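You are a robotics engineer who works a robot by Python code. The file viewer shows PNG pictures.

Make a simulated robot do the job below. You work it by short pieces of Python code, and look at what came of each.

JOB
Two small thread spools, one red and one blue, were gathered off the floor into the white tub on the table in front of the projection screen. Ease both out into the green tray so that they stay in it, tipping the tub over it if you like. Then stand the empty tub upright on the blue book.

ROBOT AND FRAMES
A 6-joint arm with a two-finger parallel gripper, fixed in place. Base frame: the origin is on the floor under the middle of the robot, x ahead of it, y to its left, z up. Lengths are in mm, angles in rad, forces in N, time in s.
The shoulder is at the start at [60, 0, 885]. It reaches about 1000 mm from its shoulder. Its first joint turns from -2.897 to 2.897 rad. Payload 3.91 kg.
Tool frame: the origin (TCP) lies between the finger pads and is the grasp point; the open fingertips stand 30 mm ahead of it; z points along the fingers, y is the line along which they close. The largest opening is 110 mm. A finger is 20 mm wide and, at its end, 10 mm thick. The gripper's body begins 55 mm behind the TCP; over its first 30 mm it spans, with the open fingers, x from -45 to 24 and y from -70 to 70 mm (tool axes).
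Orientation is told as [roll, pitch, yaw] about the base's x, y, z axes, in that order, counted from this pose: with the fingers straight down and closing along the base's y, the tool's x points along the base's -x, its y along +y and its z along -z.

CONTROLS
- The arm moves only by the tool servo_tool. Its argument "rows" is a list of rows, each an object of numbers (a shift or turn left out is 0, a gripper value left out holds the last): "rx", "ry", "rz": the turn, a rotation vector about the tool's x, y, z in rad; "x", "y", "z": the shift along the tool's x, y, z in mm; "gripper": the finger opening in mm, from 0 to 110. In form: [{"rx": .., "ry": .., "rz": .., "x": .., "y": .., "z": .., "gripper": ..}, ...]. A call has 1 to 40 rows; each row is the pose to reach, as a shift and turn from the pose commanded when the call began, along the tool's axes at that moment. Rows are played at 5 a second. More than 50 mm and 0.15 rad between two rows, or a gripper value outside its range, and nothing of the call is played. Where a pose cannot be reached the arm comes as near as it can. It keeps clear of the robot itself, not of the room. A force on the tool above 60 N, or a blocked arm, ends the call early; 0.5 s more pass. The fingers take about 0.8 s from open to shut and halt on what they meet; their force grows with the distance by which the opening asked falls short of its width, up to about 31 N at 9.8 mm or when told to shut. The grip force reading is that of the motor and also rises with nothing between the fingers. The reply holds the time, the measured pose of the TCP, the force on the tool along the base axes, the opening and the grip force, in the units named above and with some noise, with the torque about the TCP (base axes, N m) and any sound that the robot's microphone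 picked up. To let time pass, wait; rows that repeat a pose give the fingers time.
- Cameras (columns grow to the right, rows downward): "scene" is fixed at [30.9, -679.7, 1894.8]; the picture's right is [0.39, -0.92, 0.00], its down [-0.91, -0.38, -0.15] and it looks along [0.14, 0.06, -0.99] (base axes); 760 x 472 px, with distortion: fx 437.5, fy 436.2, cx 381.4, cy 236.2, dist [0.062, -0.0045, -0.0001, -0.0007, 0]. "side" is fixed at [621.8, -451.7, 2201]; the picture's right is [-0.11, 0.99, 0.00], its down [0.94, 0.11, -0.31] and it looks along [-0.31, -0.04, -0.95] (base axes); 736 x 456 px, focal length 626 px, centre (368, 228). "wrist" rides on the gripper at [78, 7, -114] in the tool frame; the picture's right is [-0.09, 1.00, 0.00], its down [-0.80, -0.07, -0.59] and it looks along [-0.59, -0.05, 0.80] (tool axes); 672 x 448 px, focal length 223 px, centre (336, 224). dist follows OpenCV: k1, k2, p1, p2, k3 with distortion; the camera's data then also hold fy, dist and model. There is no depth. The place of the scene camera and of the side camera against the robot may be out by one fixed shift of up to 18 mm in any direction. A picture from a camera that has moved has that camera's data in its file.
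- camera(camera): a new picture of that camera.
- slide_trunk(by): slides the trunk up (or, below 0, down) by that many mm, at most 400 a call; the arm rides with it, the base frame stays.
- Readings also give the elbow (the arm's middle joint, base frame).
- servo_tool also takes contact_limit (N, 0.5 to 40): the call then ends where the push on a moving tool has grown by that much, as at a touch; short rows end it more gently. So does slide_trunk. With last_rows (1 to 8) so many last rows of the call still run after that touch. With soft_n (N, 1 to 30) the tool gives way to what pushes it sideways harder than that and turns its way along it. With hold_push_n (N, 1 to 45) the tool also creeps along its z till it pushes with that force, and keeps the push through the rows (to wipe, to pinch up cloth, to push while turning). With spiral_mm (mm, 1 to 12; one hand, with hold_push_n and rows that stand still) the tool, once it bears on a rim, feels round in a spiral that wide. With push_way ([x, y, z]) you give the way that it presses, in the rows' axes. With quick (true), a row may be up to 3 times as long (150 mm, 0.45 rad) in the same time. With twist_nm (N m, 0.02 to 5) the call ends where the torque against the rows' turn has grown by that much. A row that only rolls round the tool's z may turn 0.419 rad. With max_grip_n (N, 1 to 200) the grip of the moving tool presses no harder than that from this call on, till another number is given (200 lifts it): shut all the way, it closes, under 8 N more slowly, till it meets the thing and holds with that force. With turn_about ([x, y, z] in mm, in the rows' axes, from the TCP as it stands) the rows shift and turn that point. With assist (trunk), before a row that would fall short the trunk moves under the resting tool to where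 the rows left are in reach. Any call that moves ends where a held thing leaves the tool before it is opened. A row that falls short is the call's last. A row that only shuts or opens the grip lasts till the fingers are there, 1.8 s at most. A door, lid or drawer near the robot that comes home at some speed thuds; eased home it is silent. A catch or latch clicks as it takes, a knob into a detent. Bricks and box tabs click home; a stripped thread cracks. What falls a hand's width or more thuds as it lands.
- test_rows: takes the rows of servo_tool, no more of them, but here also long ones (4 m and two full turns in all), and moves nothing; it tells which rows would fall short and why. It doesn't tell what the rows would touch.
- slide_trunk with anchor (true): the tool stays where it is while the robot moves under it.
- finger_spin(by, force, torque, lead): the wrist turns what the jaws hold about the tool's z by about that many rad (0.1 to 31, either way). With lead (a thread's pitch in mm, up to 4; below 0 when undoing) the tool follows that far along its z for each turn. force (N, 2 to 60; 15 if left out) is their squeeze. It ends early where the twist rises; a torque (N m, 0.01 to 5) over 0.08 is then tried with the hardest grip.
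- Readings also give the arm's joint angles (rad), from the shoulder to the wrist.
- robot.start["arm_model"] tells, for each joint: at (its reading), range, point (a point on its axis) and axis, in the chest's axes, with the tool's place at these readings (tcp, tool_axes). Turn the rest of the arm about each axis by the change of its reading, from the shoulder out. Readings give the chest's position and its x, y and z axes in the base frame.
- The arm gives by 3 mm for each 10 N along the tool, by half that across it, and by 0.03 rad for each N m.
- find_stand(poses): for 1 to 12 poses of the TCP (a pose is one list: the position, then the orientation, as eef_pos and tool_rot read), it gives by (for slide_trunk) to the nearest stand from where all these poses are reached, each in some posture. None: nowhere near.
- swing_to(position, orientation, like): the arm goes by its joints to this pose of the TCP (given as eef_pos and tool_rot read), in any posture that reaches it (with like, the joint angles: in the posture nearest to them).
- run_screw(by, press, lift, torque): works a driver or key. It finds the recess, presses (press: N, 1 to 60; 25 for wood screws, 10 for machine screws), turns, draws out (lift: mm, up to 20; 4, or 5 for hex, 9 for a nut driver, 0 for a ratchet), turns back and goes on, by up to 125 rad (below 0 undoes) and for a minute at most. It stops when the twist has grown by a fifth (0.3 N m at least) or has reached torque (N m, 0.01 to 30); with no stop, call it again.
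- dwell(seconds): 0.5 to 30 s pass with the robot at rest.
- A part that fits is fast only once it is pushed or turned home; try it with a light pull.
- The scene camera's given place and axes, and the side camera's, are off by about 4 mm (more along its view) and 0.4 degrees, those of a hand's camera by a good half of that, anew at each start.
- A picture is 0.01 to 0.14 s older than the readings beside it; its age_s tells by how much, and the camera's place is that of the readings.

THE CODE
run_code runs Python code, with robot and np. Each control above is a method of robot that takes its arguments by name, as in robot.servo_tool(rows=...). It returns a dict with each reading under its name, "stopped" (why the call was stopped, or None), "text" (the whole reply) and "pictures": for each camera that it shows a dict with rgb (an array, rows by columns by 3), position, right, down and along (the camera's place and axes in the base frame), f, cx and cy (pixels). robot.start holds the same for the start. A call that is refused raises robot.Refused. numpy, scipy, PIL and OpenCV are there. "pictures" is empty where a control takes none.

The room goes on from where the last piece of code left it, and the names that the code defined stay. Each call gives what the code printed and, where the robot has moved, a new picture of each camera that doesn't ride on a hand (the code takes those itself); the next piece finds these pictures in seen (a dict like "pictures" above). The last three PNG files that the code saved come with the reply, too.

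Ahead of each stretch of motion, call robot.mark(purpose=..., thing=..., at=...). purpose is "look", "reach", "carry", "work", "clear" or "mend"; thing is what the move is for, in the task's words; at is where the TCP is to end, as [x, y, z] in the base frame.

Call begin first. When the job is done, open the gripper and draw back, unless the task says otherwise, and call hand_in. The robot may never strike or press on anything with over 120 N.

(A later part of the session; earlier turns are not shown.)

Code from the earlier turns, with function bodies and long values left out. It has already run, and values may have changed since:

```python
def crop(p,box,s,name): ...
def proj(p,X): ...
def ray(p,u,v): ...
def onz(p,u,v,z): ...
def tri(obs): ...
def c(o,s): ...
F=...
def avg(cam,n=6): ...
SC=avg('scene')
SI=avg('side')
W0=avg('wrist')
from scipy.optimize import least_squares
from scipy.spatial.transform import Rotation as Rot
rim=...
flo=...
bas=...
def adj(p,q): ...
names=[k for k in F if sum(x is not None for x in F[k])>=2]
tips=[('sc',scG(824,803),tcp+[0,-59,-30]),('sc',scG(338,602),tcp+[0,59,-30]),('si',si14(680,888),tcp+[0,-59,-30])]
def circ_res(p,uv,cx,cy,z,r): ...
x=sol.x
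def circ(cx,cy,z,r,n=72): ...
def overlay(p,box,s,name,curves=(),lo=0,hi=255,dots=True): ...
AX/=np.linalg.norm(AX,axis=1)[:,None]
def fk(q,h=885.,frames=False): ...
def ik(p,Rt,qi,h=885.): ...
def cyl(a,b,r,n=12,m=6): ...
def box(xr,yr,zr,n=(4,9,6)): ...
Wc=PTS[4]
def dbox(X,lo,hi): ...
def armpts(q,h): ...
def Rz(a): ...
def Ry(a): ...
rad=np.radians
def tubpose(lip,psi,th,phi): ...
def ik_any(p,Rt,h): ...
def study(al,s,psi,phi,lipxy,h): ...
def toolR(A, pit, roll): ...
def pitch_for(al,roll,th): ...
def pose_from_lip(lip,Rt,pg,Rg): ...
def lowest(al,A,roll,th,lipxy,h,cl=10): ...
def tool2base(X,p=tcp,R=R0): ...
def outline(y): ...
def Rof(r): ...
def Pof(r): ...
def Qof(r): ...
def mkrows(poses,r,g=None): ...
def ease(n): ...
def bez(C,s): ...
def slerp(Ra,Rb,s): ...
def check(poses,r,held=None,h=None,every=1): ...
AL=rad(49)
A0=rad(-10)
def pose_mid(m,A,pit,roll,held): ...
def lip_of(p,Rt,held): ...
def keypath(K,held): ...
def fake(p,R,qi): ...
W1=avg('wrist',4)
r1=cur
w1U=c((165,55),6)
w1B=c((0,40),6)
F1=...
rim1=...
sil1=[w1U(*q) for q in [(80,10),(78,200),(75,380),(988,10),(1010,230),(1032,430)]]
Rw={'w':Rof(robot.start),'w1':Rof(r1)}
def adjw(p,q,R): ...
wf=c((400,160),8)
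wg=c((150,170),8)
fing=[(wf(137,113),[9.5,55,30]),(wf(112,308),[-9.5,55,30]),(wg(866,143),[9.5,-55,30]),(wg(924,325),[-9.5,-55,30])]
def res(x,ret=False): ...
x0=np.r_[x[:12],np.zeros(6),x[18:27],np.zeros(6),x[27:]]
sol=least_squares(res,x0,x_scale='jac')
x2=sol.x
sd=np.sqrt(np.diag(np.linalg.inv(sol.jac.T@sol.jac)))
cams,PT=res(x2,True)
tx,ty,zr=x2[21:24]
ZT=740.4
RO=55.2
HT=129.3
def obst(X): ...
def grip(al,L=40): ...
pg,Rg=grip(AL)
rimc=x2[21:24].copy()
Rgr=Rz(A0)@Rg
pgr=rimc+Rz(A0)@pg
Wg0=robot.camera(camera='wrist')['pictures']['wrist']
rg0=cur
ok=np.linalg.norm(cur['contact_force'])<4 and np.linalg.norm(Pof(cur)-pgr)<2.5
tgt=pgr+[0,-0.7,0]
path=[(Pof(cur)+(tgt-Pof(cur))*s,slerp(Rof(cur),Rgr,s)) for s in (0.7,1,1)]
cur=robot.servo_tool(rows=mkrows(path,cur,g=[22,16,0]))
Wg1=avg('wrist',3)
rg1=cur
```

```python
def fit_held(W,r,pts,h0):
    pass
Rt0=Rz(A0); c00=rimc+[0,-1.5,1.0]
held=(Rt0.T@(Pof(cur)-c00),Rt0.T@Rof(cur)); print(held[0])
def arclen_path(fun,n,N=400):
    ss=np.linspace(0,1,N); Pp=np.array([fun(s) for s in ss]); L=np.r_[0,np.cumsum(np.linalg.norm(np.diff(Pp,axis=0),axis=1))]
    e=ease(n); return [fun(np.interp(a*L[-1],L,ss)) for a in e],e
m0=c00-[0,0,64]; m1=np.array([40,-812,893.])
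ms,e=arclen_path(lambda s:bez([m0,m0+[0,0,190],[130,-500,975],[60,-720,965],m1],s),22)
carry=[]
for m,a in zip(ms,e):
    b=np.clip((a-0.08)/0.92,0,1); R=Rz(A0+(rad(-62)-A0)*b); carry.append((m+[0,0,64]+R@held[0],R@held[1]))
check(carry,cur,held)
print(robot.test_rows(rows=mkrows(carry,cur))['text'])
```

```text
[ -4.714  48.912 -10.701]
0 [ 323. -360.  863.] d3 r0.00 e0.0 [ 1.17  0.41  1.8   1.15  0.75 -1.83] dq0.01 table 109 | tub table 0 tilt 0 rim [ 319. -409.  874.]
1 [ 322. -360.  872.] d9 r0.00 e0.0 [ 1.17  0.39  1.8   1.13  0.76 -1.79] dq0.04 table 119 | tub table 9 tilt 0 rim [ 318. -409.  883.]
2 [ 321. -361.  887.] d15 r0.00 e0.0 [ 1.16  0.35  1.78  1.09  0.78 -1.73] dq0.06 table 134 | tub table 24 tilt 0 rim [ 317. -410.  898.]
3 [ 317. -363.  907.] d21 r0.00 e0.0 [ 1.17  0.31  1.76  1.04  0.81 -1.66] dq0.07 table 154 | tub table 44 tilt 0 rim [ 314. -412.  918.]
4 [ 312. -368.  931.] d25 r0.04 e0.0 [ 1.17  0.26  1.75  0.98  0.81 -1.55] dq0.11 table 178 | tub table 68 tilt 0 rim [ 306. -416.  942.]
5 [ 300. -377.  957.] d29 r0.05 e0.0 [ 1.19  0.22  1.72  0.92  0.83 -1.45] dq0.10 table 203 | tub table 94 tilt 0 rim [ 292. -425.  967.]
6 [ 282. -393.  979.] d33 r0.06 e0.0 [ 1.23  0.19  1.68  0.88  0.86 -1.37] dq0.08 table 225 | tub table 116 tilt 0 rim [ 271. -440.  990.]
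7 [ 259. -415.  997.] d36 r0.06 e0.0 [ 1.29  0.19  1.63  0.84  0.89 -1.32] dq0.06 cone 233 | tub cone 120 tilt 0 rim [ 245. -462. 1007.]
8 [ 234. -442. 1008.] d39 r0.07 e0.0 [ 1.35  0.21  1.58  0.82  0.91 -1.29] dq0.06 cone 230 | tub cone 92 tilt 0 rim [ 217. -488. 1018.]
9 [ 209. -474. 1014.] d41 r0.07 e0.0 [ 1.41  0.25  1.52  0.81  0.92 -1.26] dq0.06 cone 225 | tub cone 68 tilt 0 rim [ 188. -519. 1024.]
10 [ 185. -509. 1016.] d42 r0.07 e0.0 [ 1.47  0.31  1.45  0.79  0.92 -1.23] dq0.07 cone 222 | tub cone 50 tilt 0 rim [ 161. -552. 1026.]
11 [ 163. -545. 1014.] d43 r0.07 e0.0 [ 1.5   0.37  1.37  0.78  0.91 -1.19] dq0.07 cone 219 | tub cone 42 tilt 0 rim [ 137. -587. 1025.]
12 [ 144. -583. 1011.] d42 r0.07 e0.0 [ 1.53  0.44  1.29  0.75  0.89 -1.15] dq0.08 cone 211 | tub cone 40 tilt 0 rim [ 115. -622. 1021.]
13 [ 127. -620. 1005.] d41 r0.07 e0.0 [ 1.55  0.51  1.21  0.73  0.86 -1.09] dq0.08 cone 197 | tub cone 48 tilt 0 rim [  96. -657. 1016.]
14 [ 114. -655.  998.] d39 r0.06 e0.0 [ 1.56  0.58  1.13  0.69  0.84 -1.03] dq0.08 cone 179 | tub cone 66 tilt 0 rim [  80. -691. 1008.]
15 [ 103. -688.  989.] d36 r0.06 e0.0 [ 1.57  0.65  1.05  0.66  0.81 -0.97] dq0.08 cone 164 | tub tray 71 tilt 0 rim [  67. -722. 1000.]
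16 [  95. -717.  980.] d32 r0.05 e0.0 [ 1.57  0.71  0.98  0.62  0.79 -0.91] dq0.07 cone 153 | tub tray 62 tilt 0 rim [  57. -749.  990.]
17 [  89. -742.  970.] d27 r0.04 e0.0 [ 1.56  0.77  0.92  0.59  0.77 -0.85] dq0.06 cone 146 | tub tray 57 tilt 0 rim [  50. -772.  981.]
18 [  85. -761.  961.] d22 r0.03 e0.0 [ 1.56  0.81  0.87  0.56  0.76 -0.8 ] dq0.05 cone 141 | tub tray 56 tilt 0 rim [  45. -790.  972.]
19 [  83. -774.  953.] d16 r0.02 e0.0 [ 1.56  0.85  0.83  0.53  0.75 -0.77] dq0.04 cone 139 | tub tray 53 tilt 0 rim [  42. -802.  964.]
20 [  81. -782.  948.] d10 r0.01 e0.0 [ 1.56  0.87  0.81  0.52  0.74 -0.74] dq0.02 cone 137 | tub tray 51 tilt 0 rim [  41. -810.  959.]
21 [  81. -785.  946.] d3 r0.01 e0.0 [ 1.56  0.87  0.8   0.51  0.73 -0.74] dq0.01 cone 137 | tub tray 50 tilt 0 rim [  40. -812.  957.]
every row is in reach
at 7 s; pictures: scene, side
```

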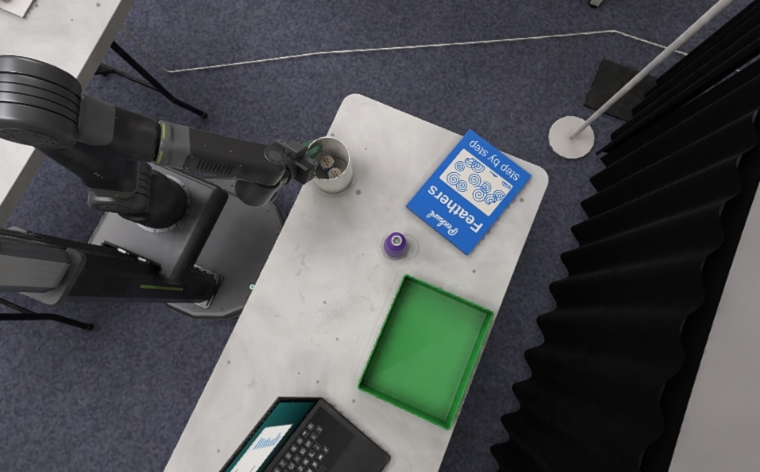

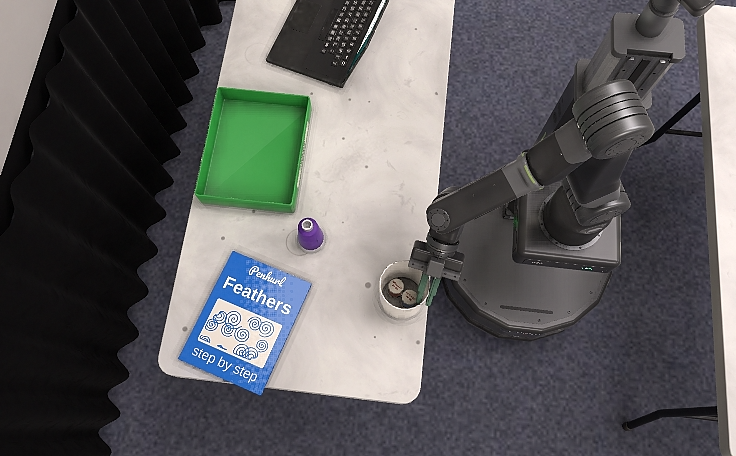

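```python
robot.mark(purpose='carry',thing='white tub with the two spools, to over the green tray',at=carry[-1][0].round(0).tolist())
cur=robot.servo_tool(rows=mkrows(carry,cur))
print(cur['text'])
W2=avg('wrist',3); r2=cur
def tubcurves(r,held):
    R=Rof(r)@held[1].T; c0=Pof(r)-R@held[0]
    return [(circ(0,0,0,54)@R.T+c0,'red'),(circ(0,0,-HT,52)@R.T+c0,'blue')]
traypts=np.vstack([np.linspace(a,b,25) for a,b in [([137.3,-693.4,798],[137.8,-928.5,798]),([137.8,-928.5,798],[-158,-928.3,798]),([-158,-928.3,798],[-157.5,-693.4,798]),([-157.5,-693.4,798],[137.3,-693.4,798])]])
overlay(adjw(W2,x2[12:18],Rof(cur)),(0,0,672,300),2,'g.png',tubcurves(cur,held)+[(traypts[(traypts-W2['position'])@W2['along']>20],'yellow')])
overlay(adj(avg('side',3),x2[6:12]),(180,70,370,260),5,'si.png',tubcurves(cur,held))
overlay(adj(avg('scene',3),x2[0:6]),(320,230,520,440),5,'sc.png',tubcurves(cur,held))
```

```text
t: 11.6
eef_pos: [82.0, -784.8, 944.9]
tool_rot: [-0.025, -0.851, -1.065]
contact_force: [-0.1, -0.4, -1.0]
torque: [0.0, -0.03, 0.02]
finger_gap: 10.2
gripper_force: 31.0
joint angles: [1.557, 0.864, 0.0, 0.815, 0.518, 0.735, -0.737]
elbow: [65.5, -294.5, 1201.9]
joints allow a turn about the tool's z of: [3.665, -2.269]
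trunk travel left (down, up): [-300.0, 240.0]
chest position: [-1.0, -1.8, 885.7]
chest axes: [[1.0, 0.0, 0.0005], [0.0, 1.0, 0.0025], [-0.0005, -0.0025, 1.0]]
at 12 s; pictures: scene, side, g.png, si.png, sc.png
```

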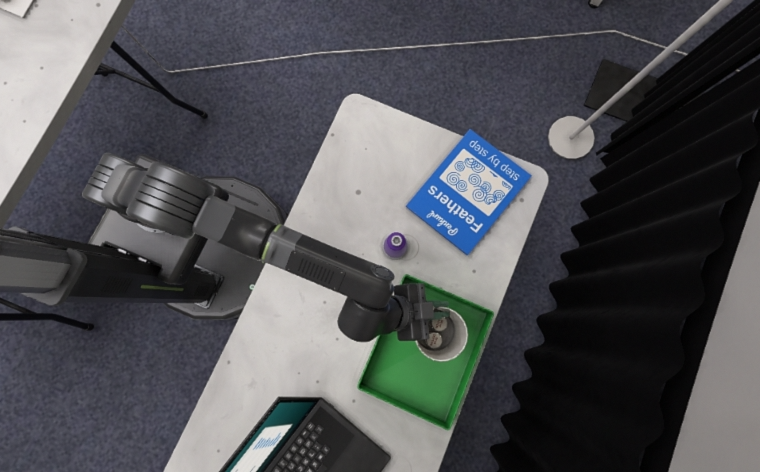

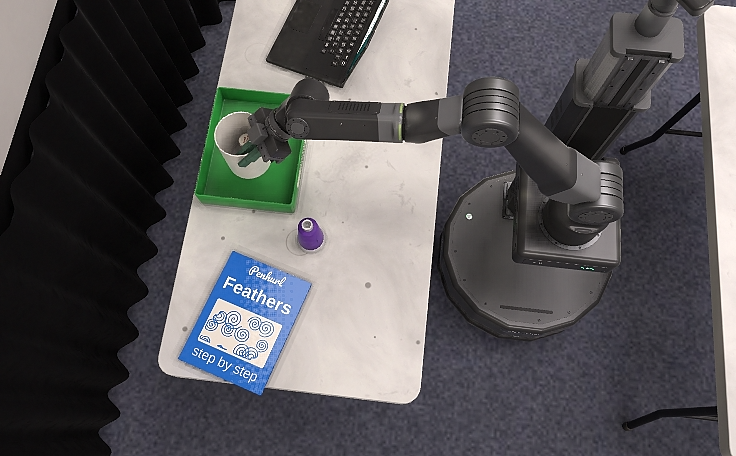

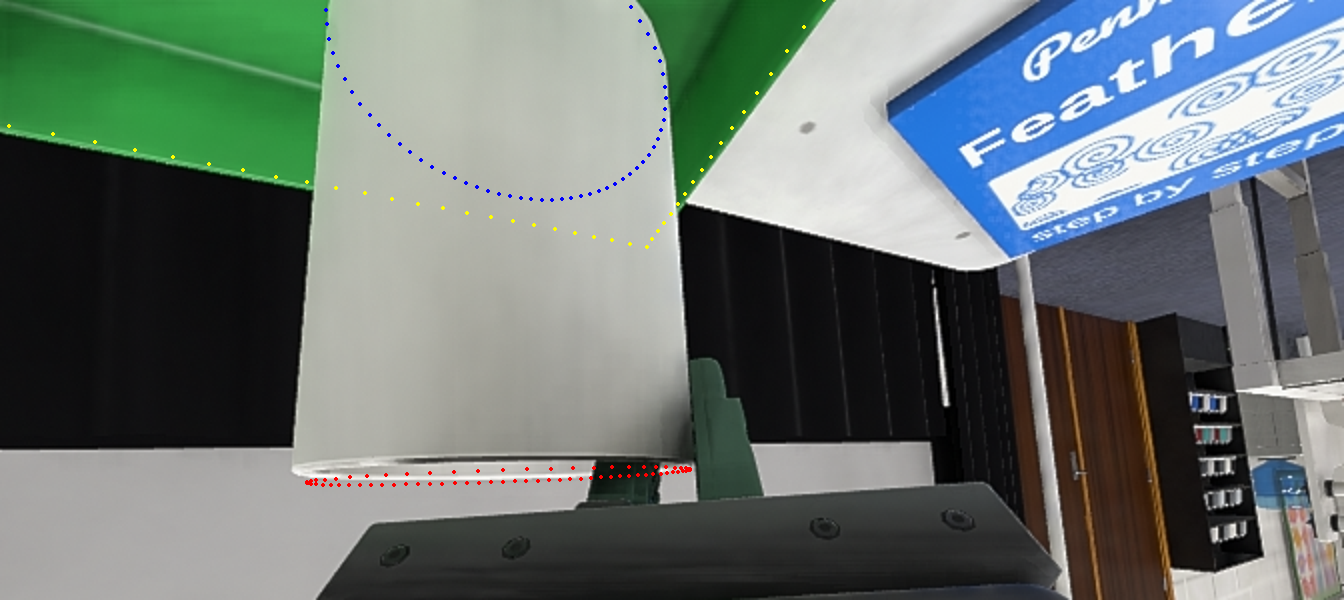

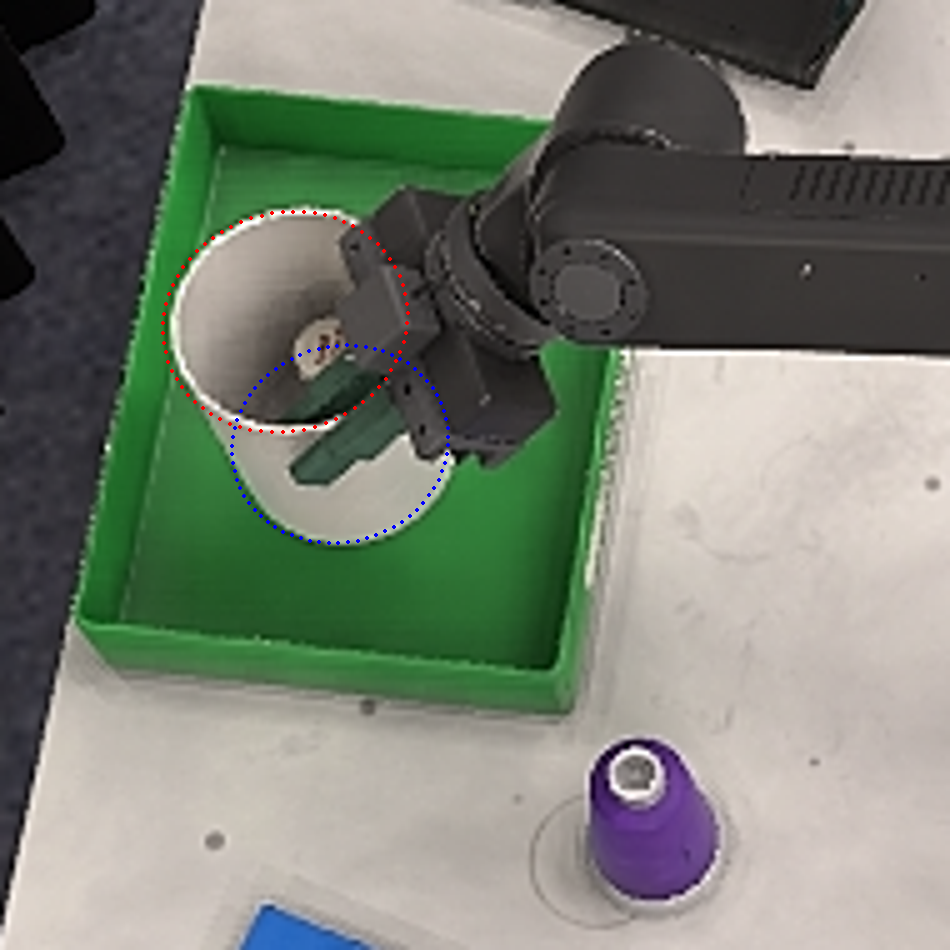

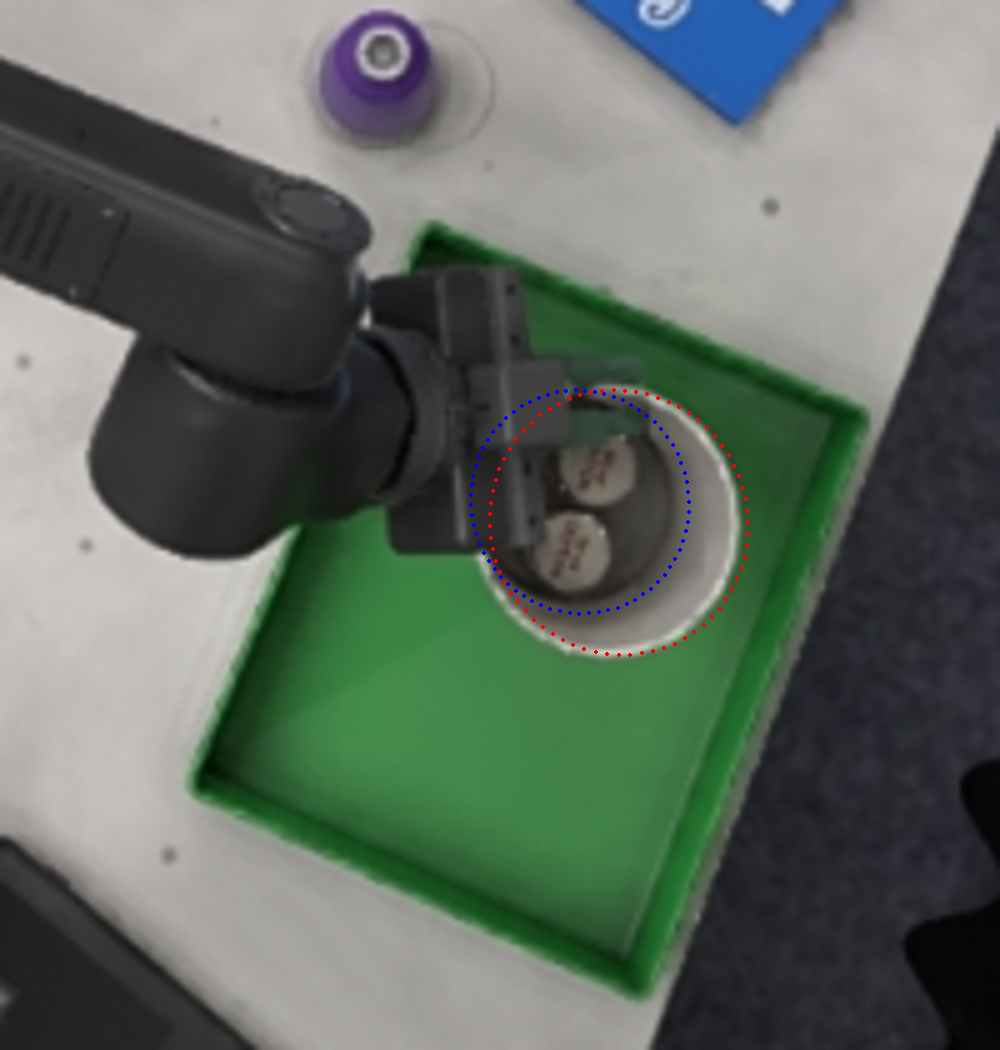

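```python
L_wr=np.vstack([cyl(Wc-55*AX[4],Wc+35*AX[4],40),cyl(Wc,Wc-[0,0,90],42)])
sc5=c((320,230),5); si5=c((180,70),5); w2=c((0,0),2)
SC2=adj(seen['scene'],x2[0:6]); SI2=adj(seen['side'],x2[6:12]); WW=adjw(W2,x2[12:18],Rof(cur))
obs=[(SC2,'rim',[sc5(*q) for q in[(630,386),(690,416),(727,465),(738,525),(718,592),(670,640),(615,654),(560,646),(510,610),(480,560)]],0.6),
 (SI2,'rim',[si5(*q) for q in[(340,216),(295,209),(240,222),(198,260),(174,320),(190,378),(240,420),(290,429)]],0.6),
 (SI2,'base',[si5(*q) for q in[(245,495),(290,536),(345,545),(400,527),(440,490),(454,460)]],0.6),
 (WW,'rimo',[w2(*q) for q in[(293,468),(330,459),(420,456),(520,455),(620,458),(330,477),(420,479),(520,477),(580,475)]],0.5),
 (WW,'base',[w2(*q) for q in[(638,0),(655,30),(666,62)]],0.7)]
sil=[w2(*q) for q in[(329,20),(315,190),(305,320),(294,460),(676,200),(684,300),(690,350)]]
def held_of(v,h0):
    dR=Rot.from_rotvec([v[3],v[4],0]).as_matrix()
    return (dR.T@(h0[0]-v[:3]),dR.T@h0[1])
def cres(p,C3,uv):
    C=proj(p,C3); out=[]
    for o in uv:
        i=min(len(C)-2,np.argmin(np.linalg.norm(C-o,axis=1))); t=C[i+1]-C[i]; t/=np.linalg.norm(t); d=o-C[i]; out.append(d[0]*t[1]-d[1]*t[0])
    return np.array(out)
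def hres(v,r,obs,sil,WW,h0):
    h=held_of(v,h0); R=Rof(r)@h[1].T; c0=Pof(r)-R@h[0]; out=list(v[:3]/5)+list(v[3:]/0.06)
    for p,k,uv,s in obs:
        z,rr={'rim':(0,54),'rimo':(0,55.2),'base':(-HT,52)}[k]
        out+=list(cres(p,circ(0,0,z,rr,721)@R.T+c0,uv)/s)
    for o in sil:
        d=R.T@ray(WW,*o); a=R.T@(WW['position']-c0); t=-(a[:2]@d[:2])/(d[:2]@d[:2]); X=a+t*d
        out.append((np.linalg.norm(X[:2])-(55.2+3.2*X[2]/HT))/0.4)
    return np.array(out)
s=least_squares(hres,np.zeros(5),args=(cur,obs,sil,WW,held),x_scale=[1,1,1,.01,.01],diff_step=None)
print(s.x,s.cost*2,len(s.fun)); held0=held; held=held_of(s.x,held); print(held[0])
R=Rof(cur)@held[1].T; c0=Pof(cur)-R@held[0]; mnow=c0-64*R[:,2]; print(R[:,2],mnow)
overlay(WW,(0,0,672,300),2,'g.png',tubcurves(cur,held))
Rn=Rof(cur); zt_=Rn[:,2]; An=np.degrees(np.arctan2(zt_[1],zt_[0])); pn=np.degrees(np.arcsin(-zt_[2])); rn=np.degrees(Rot.from_matrix(toolR(rad(An),rad(pn),0).T@Rn).as_rotvec()[2]); print(An,pn,rn)
K2=[[0,*mnow,An,pn,rn],[8,42,-811,868,-62,41.5,45],[16,44,-814,844,-62,42,100],[24,46,-817,827,-62,42,148],[30,47,-818,824,-62,40,165]]
tip1=keypath(K2,held); check(tip1,cur,held,every=2); print(lip_of(*tip1[-1],held))
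r_=fake(*tip1[-1],[1.74,1.05,0.73,0.75,0.75,1.79])
for th_p,m in[(30,[50,-822,830]),(20,[55,-828,838]),(10,[60,-835,850]),(0,[62,-838,880])]:
    pz=pose_mid(m,-62,th_p,165,held); check([pz],r_,held); print('   lip',lip_of(*pz,held))
```

```text
[-3.335  0.437 -1.954  0.01  -0.02 ] 60.21900409223731 48
[-1.556 48.382 -9.219]
[-0.024  0.007  1.   ] [  41.317 -809.283  889.315]
-62.92463213527669 41.225596946821476 -1.255459381746516
0 [  82. -786.  945.] d1 r0.02 e0.1 [ 1.56  0.88  0.79  0.52  0.74 -0.71] dq0.02 cone 137 | tub tray 46 tilt 2 rim [  39. -809.  953.]
2 [  77. -793.  946.] d5 r0.09 e0.0 [ 1.57  0.9   0.76  0.52  0.76 -0.56] dq0.09 tray 139 | tub tray 42 tilt 9 rim [  32. -813.  948.]
4 [  69. -804.  946.] d8 r0.13 e0.0 [ 1.58  0.93  0.7   0.52  0.8  -0.32] dq0.13 tray 141 | tub tray 39 tilt 19 rim [  22. -816.  939.]
6 [  57. -815.  942.] d8 r0.13 e0.0 [ 1.6   0.96  0.64  0.52  0.83 -0.06] dq0.13 tray 145 | tub tray 39 tilt 30 rim [  11. -818.  926.]
8 [  45. -823.  937.] d8 r0.11 e0.0 [1.61 0.99 0.6  0.53 0.85 0.16] dq0.11 tray 136 | tub table 37 tilt 40 rim [   2. -817.  914.]
10 [  32. -829.  929.] d9 r0.12 e0.0 [1.63 1.02 0.56 0.54 0.87 0.39] dq0.11 tray 125 | tub table 32 tilt 49 rim [  -6. -815.  901.]
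12 [  18. -833.  918.] d9 r0.12 e0.0 [1.65 1.05 0.54 0.55 0.88 0.61] dq0.11 tray 114 | tub table 30 tilt 58 rim [ -11. -810.  886.]
14 [   6. -834.  905.] d9 r0.12 e0.1 [1.67 1.07 0.53 0.56 0.88 0.83] dq0.10 tray 105 | tub tray 29 tilt 67 rim [ -14. -805.  872.]
16 [  -5. -833.  892.] d9 r0.11 e0.1 [1.69 1.08 0.55 0.59 0.87 1.02] dq0.10 laptop 94 | tub tray 22 tilt 74 rim [ -15. -798.  859.]
18 [ -14. -829.  877.] d9 r0.12 e0.0 [1.7  1.08 0.57 0.61 0.85 1.22] dq0.10 tray 77 | tub tray 15 tilt 81 rim [ -13. -791.  846.]
20 [ -21. -823.  862.] d8 r0.11 e0.0 [1.71 1.09 0.61 0.64 0.83 1.4 ] dq0.09 tray 62 | tub tray 10 tilt 87 rim [ -10. -783.  835.]
22 [ -24. -817.  850.] d7 r0.09 e0.0 [1.72 1.08 0.64 0.66 0.81 1.55] dq0.07 tray 51 | tub tray 9 tilt 91 rim [  -5. -778.  828.]
24 [ -25. -812.  842.] d5 r0.07 e0.0 [1.72 1.08 0.67 0.68 0.79 1.67] dq0.05 tray 45 | tub tray 9 tilt 93 rim [  -0. -773.  823.]
26 [ -25. -806.  834.] d5 r0.06 e0.0 [1.73 1.07 0.71 0.72 0.76 1.75] dq0.04 tray 39 | tub tray 10 tilt 95 rim [   5. -770.  819.]
28 [ -24. -803.  829.] d3 r0.04 e0.0 [1.73 1.07 0.73 0.76 0.74 1.8 ] dq0.02 tray 36 | tub tray 11 tilt 97 rim [   8. -768.  817.]
29 [ -24. -802.  828.] d1 r0.01 e0.0 [1.73 1.07 0.74 0.77 0.74 1.8 ] dq0.01 tray 35 | tub tray 12 tilt 97 rim [   9. -767.  816.]
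[  12.615 -772.695  762.278]
0 [ -21. -806.  826.] d5 r0.17 e0.0 [1.77 1.08 0.78 1.08 0.67 1.51] dq0.32 tray 26 | tub table 14 tilt 107 rim [  13. -773.  811.]
   lip [  22.301 -785.957  759.444]
0 [ -16. -813.  826.] d14 r0.35 e0.0 [1.81 1.11 0.8  1.42 0.68 1.2 ] dq0.66 tray 16 | tub table 16 tilt 117 rim [  20. -783.  809.]
   lip [  34.755 -802.303  760.707]
0 [  -9. -823.  830.] d26 r0.52 e0.0 [1.83 1.16 0.79 1.72 0.75 0.94] dq0.96 tray 7 | tub table 23 tilt 127 rim [  27. -795.  812.]
   lip [  47.913 -820.28   768.258]
0 [  -5. -829.  853.] d41 r0.70 e0.0 [1.85 1.18 0.78 1.95 0.85 0.77] dq1.19 tray 11 | tub tray 49 tilt 136 rim [  33. -805.  834.]
   lip [  58.769 -834.32   796.212]
at 12 s; pictures: g.png
```

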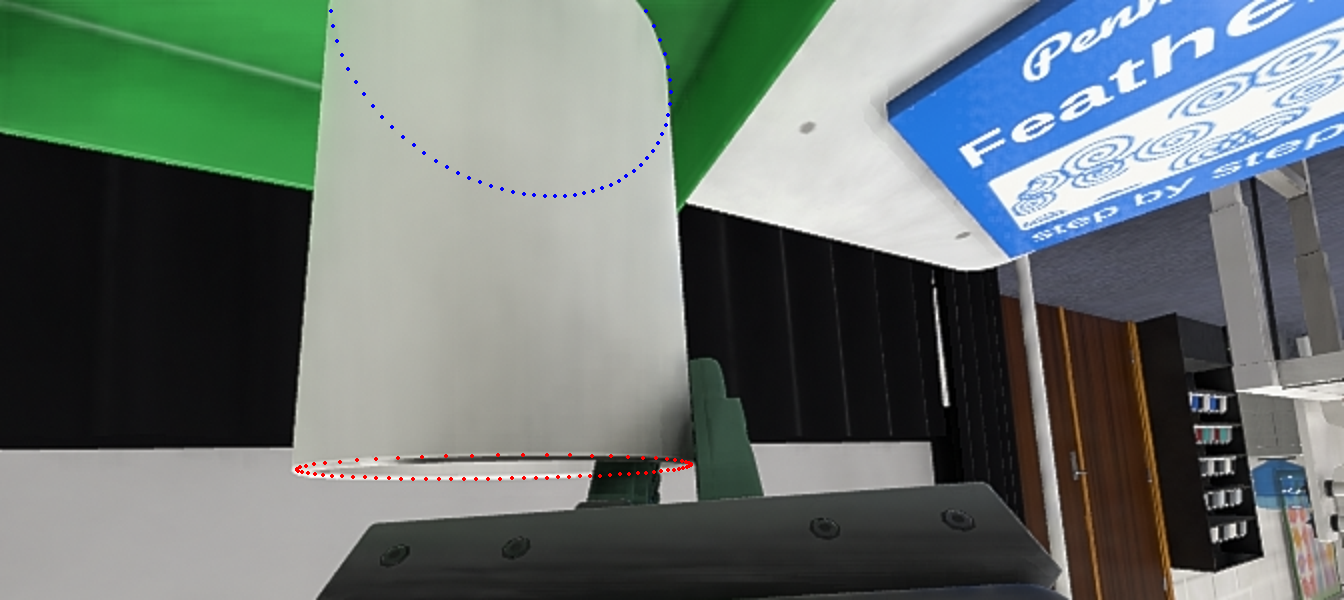

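```python
K2=[[0,*mnow,An,pn,rn],[8,38,-810,868,-62,41.5,44],[16,34,-811,844,-62,42,98],[24,33,-813,830,-62,41,146],[31,36,-816,829,-62,36,165]]
tip1=keypath(K2,held); check(tip1,cur,held,every=3); print(lip_of(*tip1[-1],held))
t=robot.test_rows(rows=mkrows(tip1,cur)); print(t['text'])
if 'every row' in t['text']:
    robot.mark(purpose='work',thing='white tub, tipped to ease the spools into the green tray',at=tip1[-1][0].round(0).tolist())
    cur=robot.servo_tool(rows=mkrows(tip1,cur)); print(cur['text'])
def look(box_si=(180,70,370,260),box_sc=(320,250,520,450),tub=True):
    global Wn,SCn,SIn
    Wn=adjw(avg('wrist',2),x2[12:18],Rof(cur)); SIn=adj(avg('side',2),x2[6:12]); SCn=adj(avg('scene',2),x2[0:6])
    cv=tubcurves(cur,held) if tub else []
    overlay(Wn,(0,0,672,320),2,'g.png',cv); overlay(SIn,box_si,5,'si.png',cv); overlay(SCn,box_sc,5,'sc.png',cv)
look()
```

```text
0 [  81. -786.  945.] d1 r0.02 e0.1 [ 1.56  0.88  0.8   0.52  0.74 -0.71] dq0.02 cone 137 | tub tray 46 tilt 2 rim [  39. -809.  953.]
3 [  73. -798.  946.] d7 r0.11 e0.0 [ 1.57  0.91  0.73  0.52  0.78 -0.45] dq0.11 tray 140 | tub tray 41 tilt 13 rim [  26. -814.  944.]
6 [  54. -814.  942.] d8 r0.13 e0.0 [ 1.6   0.96  0.64  0.53  0.83 -0.08] dq0.12 tray 145 | tub tray 41 tilt 30 rim [   8. -817.  927.]
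9 [  35. -824.  934.] d8 r0.12 e0.0 [1.63 1.   0.58 0.54 0.86 0.24] dq0.11 tray 130 | tub table 34 tilt 43 rim [  -7. -815.  908.]
12 [  12. -831.  919.] d10 r0.12 e0.0 [1.66 1.04 0.54 0.55 0.88 0.57] dq0.11 tray 114 | tub table 29 tilt 57 rim [ -19. -809.  887.]
15 [  -8. -831.  900.] d9 r0.11 e0.1 [1.69 1.07 0.54 0.58 0.88 0.88] dq0.10 laptop 96 | tub table 28 tilt 70 rim [ -25. -799.  866.]
18 [ -24. -826.  880.] d9 r0.12 e0.0 [1.72 1.08 0.57 0.62 0.86 1.17] dq0.10 laptop 71 | tub tray 26 tilt 80 rim [ -25. -788.  848.]
21 [ -34. -817.  859.] d7 r0.10 e0.0 [1.74 1.08 0.63 0.67 0.82 1.42] dq0.08 laptop 48 | tub tray 22 tilt 89 rim [ -20. -777.  833.]
24 [ -38. -809.  846.] d4 r0.07 e0.0 [1.75 1.07 0.68 0.72 0.79 1.59] dq0.04 laptop 36 | tub tray 22 tilt 94 rim [ -14. -771.  826.]
27 [ -37. -803.  835.] d4 r0.06 e0.0 [1.76 1.07 0.73 0.82 0.74 1.66] dq0.04 laptop 27 | tub table 21 tilt 98 rim [  -6. -767.  820.]
30 [ -35. -800.  830.] d1 r0.01 e0.0 [1.77 1.07 0.76 0.89 0.72 1.68] dq0.01 laptop 28 | tub table 18 tilt 101 rim [  -2. -766.  817.]
[   4.192 -774.244  763.508]
every row is in reach
t: 18.9
eef_pos: [-36.9, -799.9, 829.3]
tool_rot: [0.347, 0.894, 2.498]
contact_force: [-0.3, 0.2, -0.8]
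torque: [0.0, 0.11, -0.01]
finger_gap: 9.1
gripper_force: 31.5
joint angles: [1.77, 1.056, 0.0, 0.766, 0.894, 0.721, 1.669]
elbow: [-7.1, -342.4, 1138.4]
joints allow a turn about the tool's z of: [1.222, -4.538]
trunk travel left (down, up): [-300.0, 240.0]
chest position: [-1.4, -2.0, 885.7]
chest axes: [[1.0, 0.0, 0.001], [0.0, 1.0, 0.0027], [-0.001, -0.0027, 1.0]]
at 19 s; pictures: scene, side, g.png, si.png, sc.png
```

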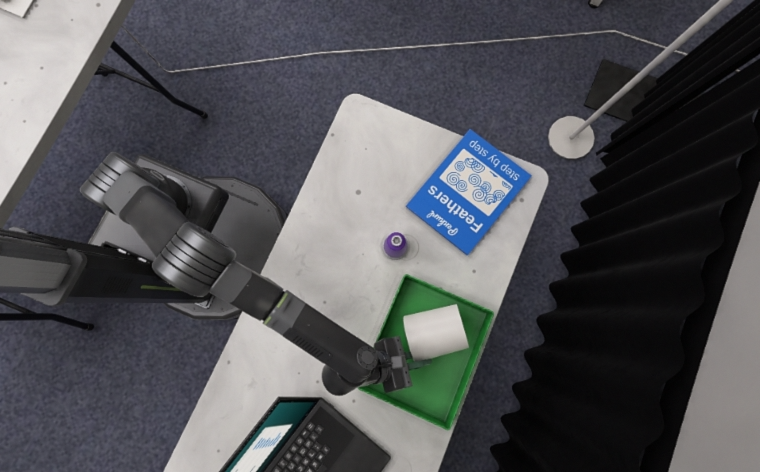

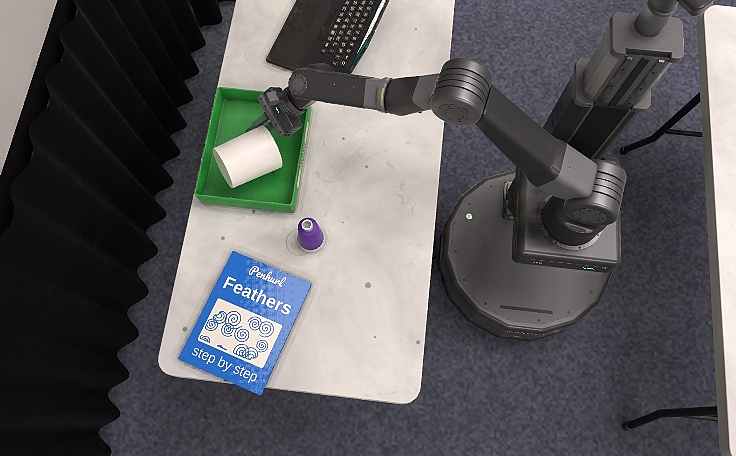

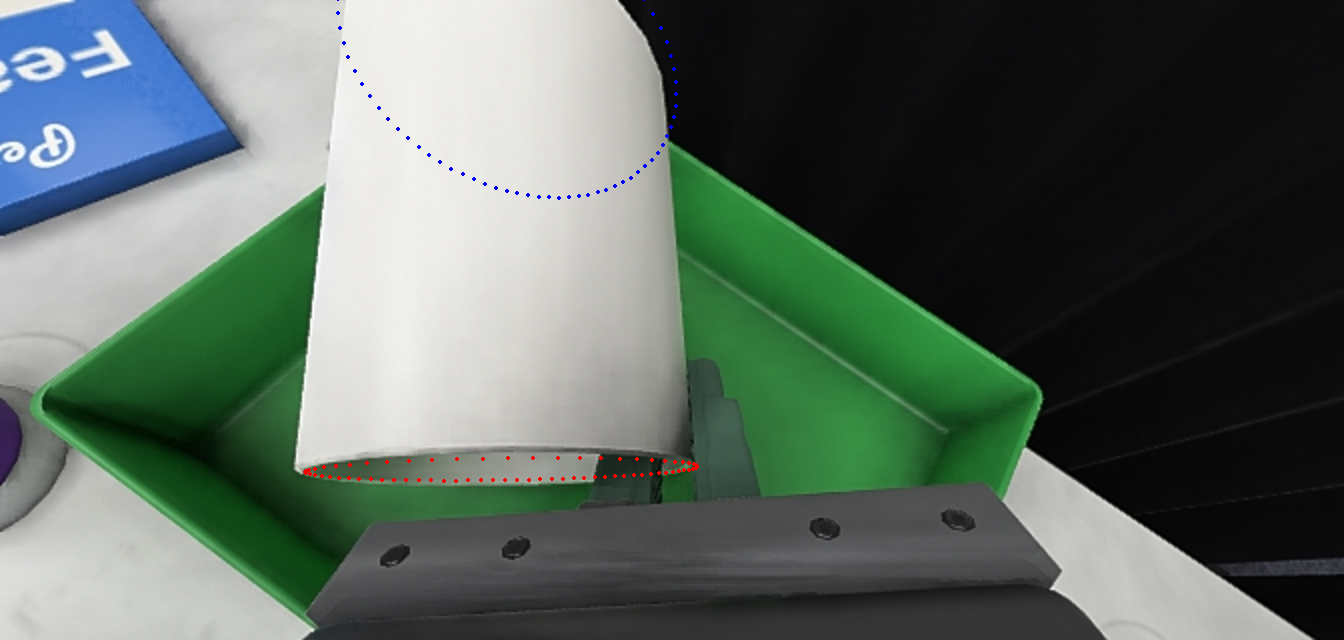

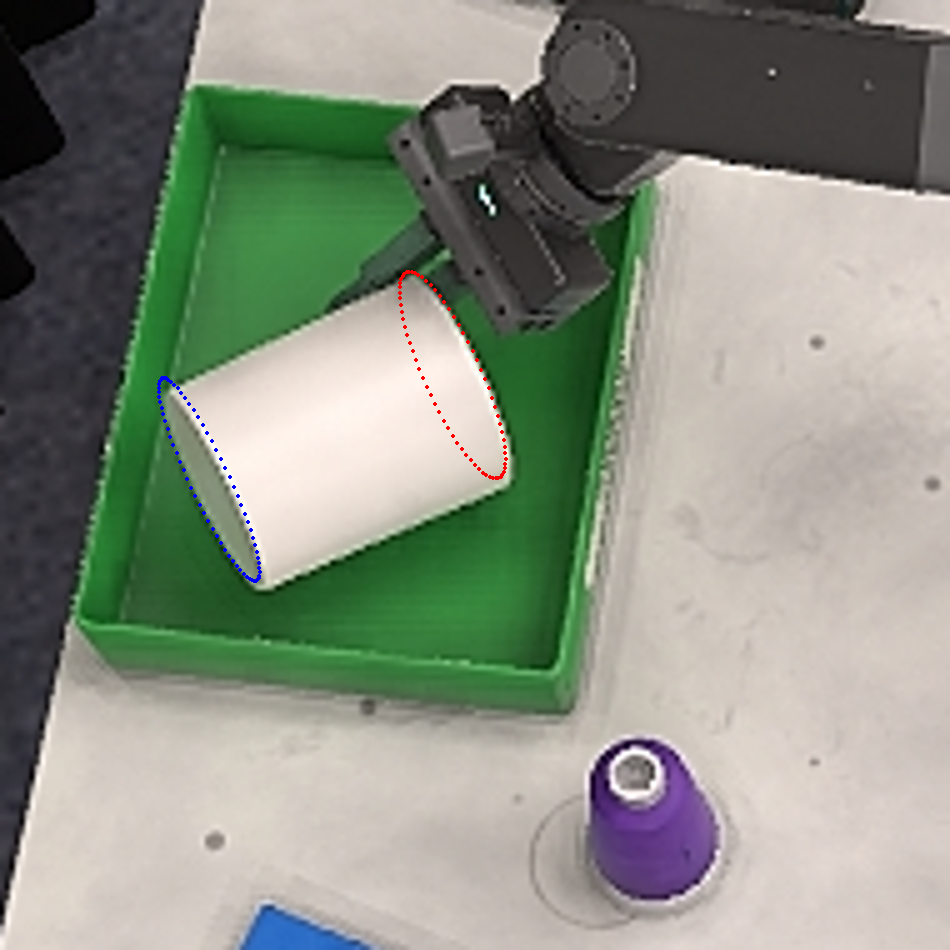

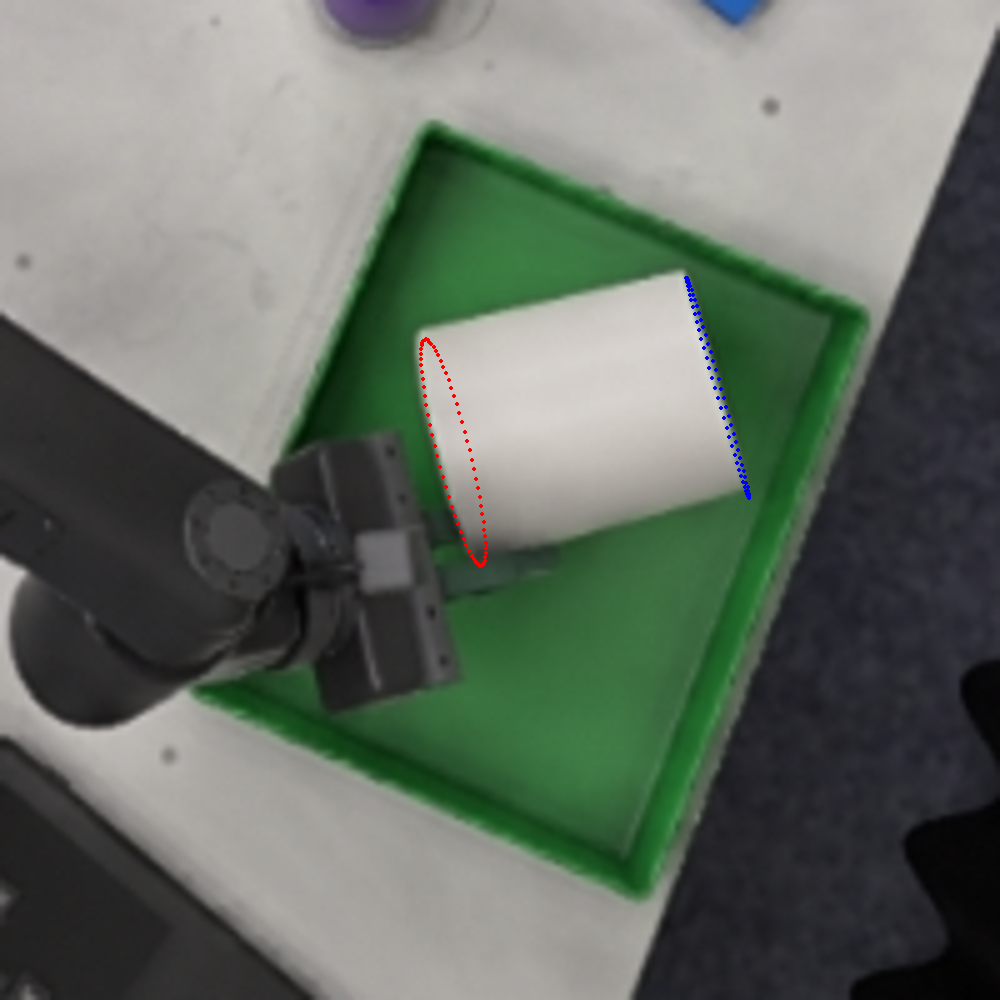

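```python
sc5=c((320,250),5)
obs=[(SCn,'rim',[sc5(*q) for q in[(420,333),(417,380),(427,450),(450,515)]],0.8),
 (SIn,'rimo',[si5(*q) for q in[(430,283),(470,335),(500,405),(512,460),(509,484)]],0.7),
 (SIn,'base',[si5(*q) for q in[(166,393),(172,450),(205,525),(245,580),(265,590),(250,530),(212,450)]],0.7),
 (Wn,'rimo',[w2(*q) for q in[(295,466),(330,454),(420,446),(520,445),(620,449),(330,478),(420,485),(520,485),(580,482)]],0.5),
 (Wn,'base',[w2(*q) for q in[(618,0),(645,35),(662,76)]],0.7)]
sil=[w2(*q) for q in[(345,10),(326,190),(308,340),(297,455),(668,140),(678,250),(686,350)]]
s=least_squares(hres,np.zeros(5),args=(cur,obs,sil,Wn,held),x_scale=[1,1,1,.01,.01])
print(s.x,s.cost*2,len(s.fun)); held=held_of(s.x,held); print(held[0],'slant',np.degrees(np.arccos(-held[1][2,2])))
def state():
    global mnow,An,pn,rn
    R=Rof(cur)@held[1].T; c0=Pof(cur)-R@held[0]; mnow=c0-64*R[:,2]
    Rn=Rof(cur); zt_=Rn[:,2]; An=np.degrees(np.arctan2(zt_[1],zt_[0])); pn=np.degrees(np.arcsin(-zt_[2])); rn=np.degrees(Rot.from_matrix(toolR(rad(An),rad(pn),0).T@Rn).as_rotvec()[2])
    print('tilt',np.degrees(np.arccos(R[2,2])).round(1),'mid',mnow,'lip',lip_of(Pof(cur),Rof(cur),held),An,pn,rn)
state()
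overlay(Wn,(0,0,672,320),2,'g.png',tubcurves(cur,held))
K3=[[0,*mnow,An,pn,rn],[6,46,-823,833,-62,26,165],[14,56,-831,842,-62,15,165]]
tip2=keypath(K3,held); check(tip2,cur,held,every=2); print(lip_of(*tip2[-1],held))
```

```text
[ 0.951 -2.001 -0.283 -0.014 -0.042] 61.866741726302536 40
[-2.863 50.502 -8.12 ] slant 45.37909156430323
tilt 98.4 mid [  36.764 -814.976  824.043] lip [   2.617 -771.306  761.023] -61.760750352145585 36.08391780025019 164.7191007144937
0 [ -36. -800.  829.] d1 r0.01 e0.0 [1.77 1.07 0.76 0.91 0.72 1.66] dq0.01 laptop 26 | tub table 16 tilt 99 rim [  -2. -766.  815.]
2 [ -33. -803.  829.] d2 r0.03 e0.0 [1.78 1.07 0.77 1.01 0.7  1.57] dq0.06 laptop 26 | tub table 16 tilt 102 rim [   2. -769.  814.]
4 [ -29. -806.  829.] d3 r0.04 e0.0 [1.79 1.08 0.78 1.15 0.68 1.44] dq0.07 tray 26 | tub table 16 tilt 107 rim [   7. -773.  813.]
6 [ -26. -809.  829.] d2 r0.03 e0.0 [1.8  1.09 0.79 1.27 0.68 1.34] dq0.05 tray 23 | tub table 16 tilt 110 rim [  10. -777.  813.]
8 [ -23. -812.  829.] d2 r0.03 e0.0 [1.81 1.1  0.79 1.39 0.69 1.23] dq0.06 tray 20 | tub table 17 tilt 114 rim [  14. -781.  812.]
10 [ -19. -815.  829.] d2 r0.03 e0.0 [1.82 1.12 0.8  1.5  0.7  1.13] dq0.05 tray 17 | tub table 18 tilt 117 rim [  18. -785.  811.]
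12 [ -17. -816.  829.] d1 r0.01 e0.0 [1.83 1.13 0.8  1.57 0.71 1.07] dq0.03 tray 14 | tub table 18 tilt 119 rim [  21. -787.  811.]
13 [ -17. -817.  829.] d0 r0.01 e0.0 [1.83 1.13 0.8  1.58 0.72 1.07] dq0.01 tray 13 | tub table 18 tilt 119 rim [  21. -787.  811.]
[  37.518 -808.073  763.405]
at 19 s; pictures: g.png
```

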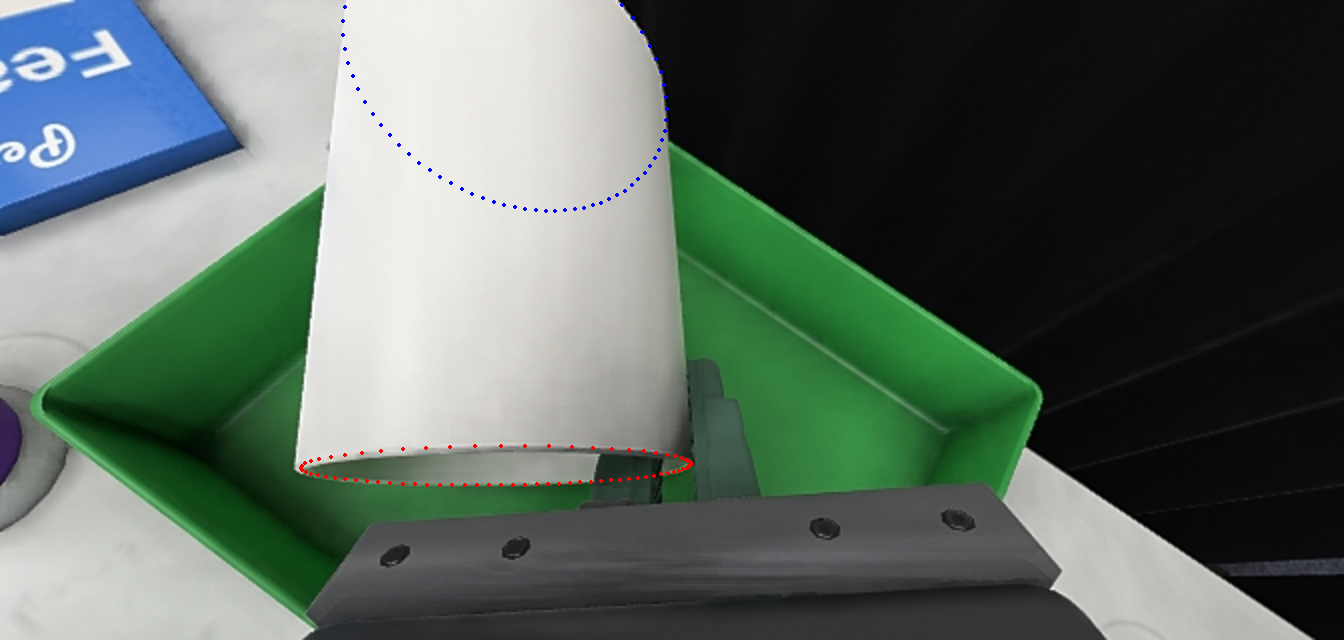

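```python
K3=[[0,*mnow,An,pn,rn],[6,46,-825,835,-62,26,165],[14,57,-835,847,-62,14,165]]
tip2=keypath(K3,held); check(tip2,cur,held,every=4)
t=robot.test_rows(rows=mkrows(tip2,cur)); print(t['text'])
if 'every row' in t['text']:
    robot.mark(purpose='work',thing='white tub, tipped to ease the spools into the green tray',at=tip2[-1][0].round(0).tolist())
    cur=robot.servo_tool(rows=mkrows(tip2,cur)); print(cur['text'])
look(); state()
```

```text
0 [ -36. -800.  829.] d1 r0.01 e0.0 [1.77 1.07 0.76 0.91 0.72 1.66] dq0.01 laptop 26 | tub table 16 tilt 99 rim [  -2. -766.  815.]
4 [ -29. -808.  831.] d3 r0.04 e0.0 [1.79 1.08 0.77 1.15 0.69 1.45] dq0.07 tray 28 | tub table 18 tilt 107 rim [   7. -775.  815.]
8 [ -22. -815.  832.] d3 r0.03 e0.0 [1.81 1.1  0.78 1.39 0.69 1.24] dq0.07 tray 23 | tub table 20 tilt 114 rim [  15. -784.  815.]
12 [ -16. -821.  833.] d1 r0.02 e0.0 [1.83 1.13 0.78 1.58 0.72 1.07] dq0.03 tray 17 | tub table 23 tilt 120 rim [  22. -792.  815.]
13 [ -16. -821.  833.] d0 r0.01 e0.0 [1.83 1.13 0.78 1.59 0.72 1.06] dq0.01 tray 17 | tub table 23 tilt 120 rim [  22. -792.  815.]
every row is in reach
t: 21.9
eef_pos: [-16.9, -820.8, 834.6]
tool_rot: [0.81, 1.215, 2.894]
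contact_force: [-0.2, 0.7, -1.1]
torque: [0.0, 0.02, 0.01]
finger_gap: 9.1
gripper_force: 30.8
joint angles: [1.831, 1.117, 0.0, 0.805, 1.606, 0.716, 1.045]
elbow: [-33.7, -351.0, 1119.6]
joints allow a turn about the tool's z of: [1.92, -4.014]
trunk travel left (down, up): [-300.0, 240.0]
chest position: [-1.5, -1.9, 885.7]
chest axes: [[1.0, 0.0, 0.0012], [0.0, 1.0, 0.0026], [-0.0012, -0.0026, 1.0]]
tilt 120.2 mid [  55.792 -835.439  848.121] lip [  38.339 -813.577  768.989] -62.44201557444099 13.897032487857096 164.93565611568883
at 22 s; pictures: scene, side, g.png, si.png, sc.png
```

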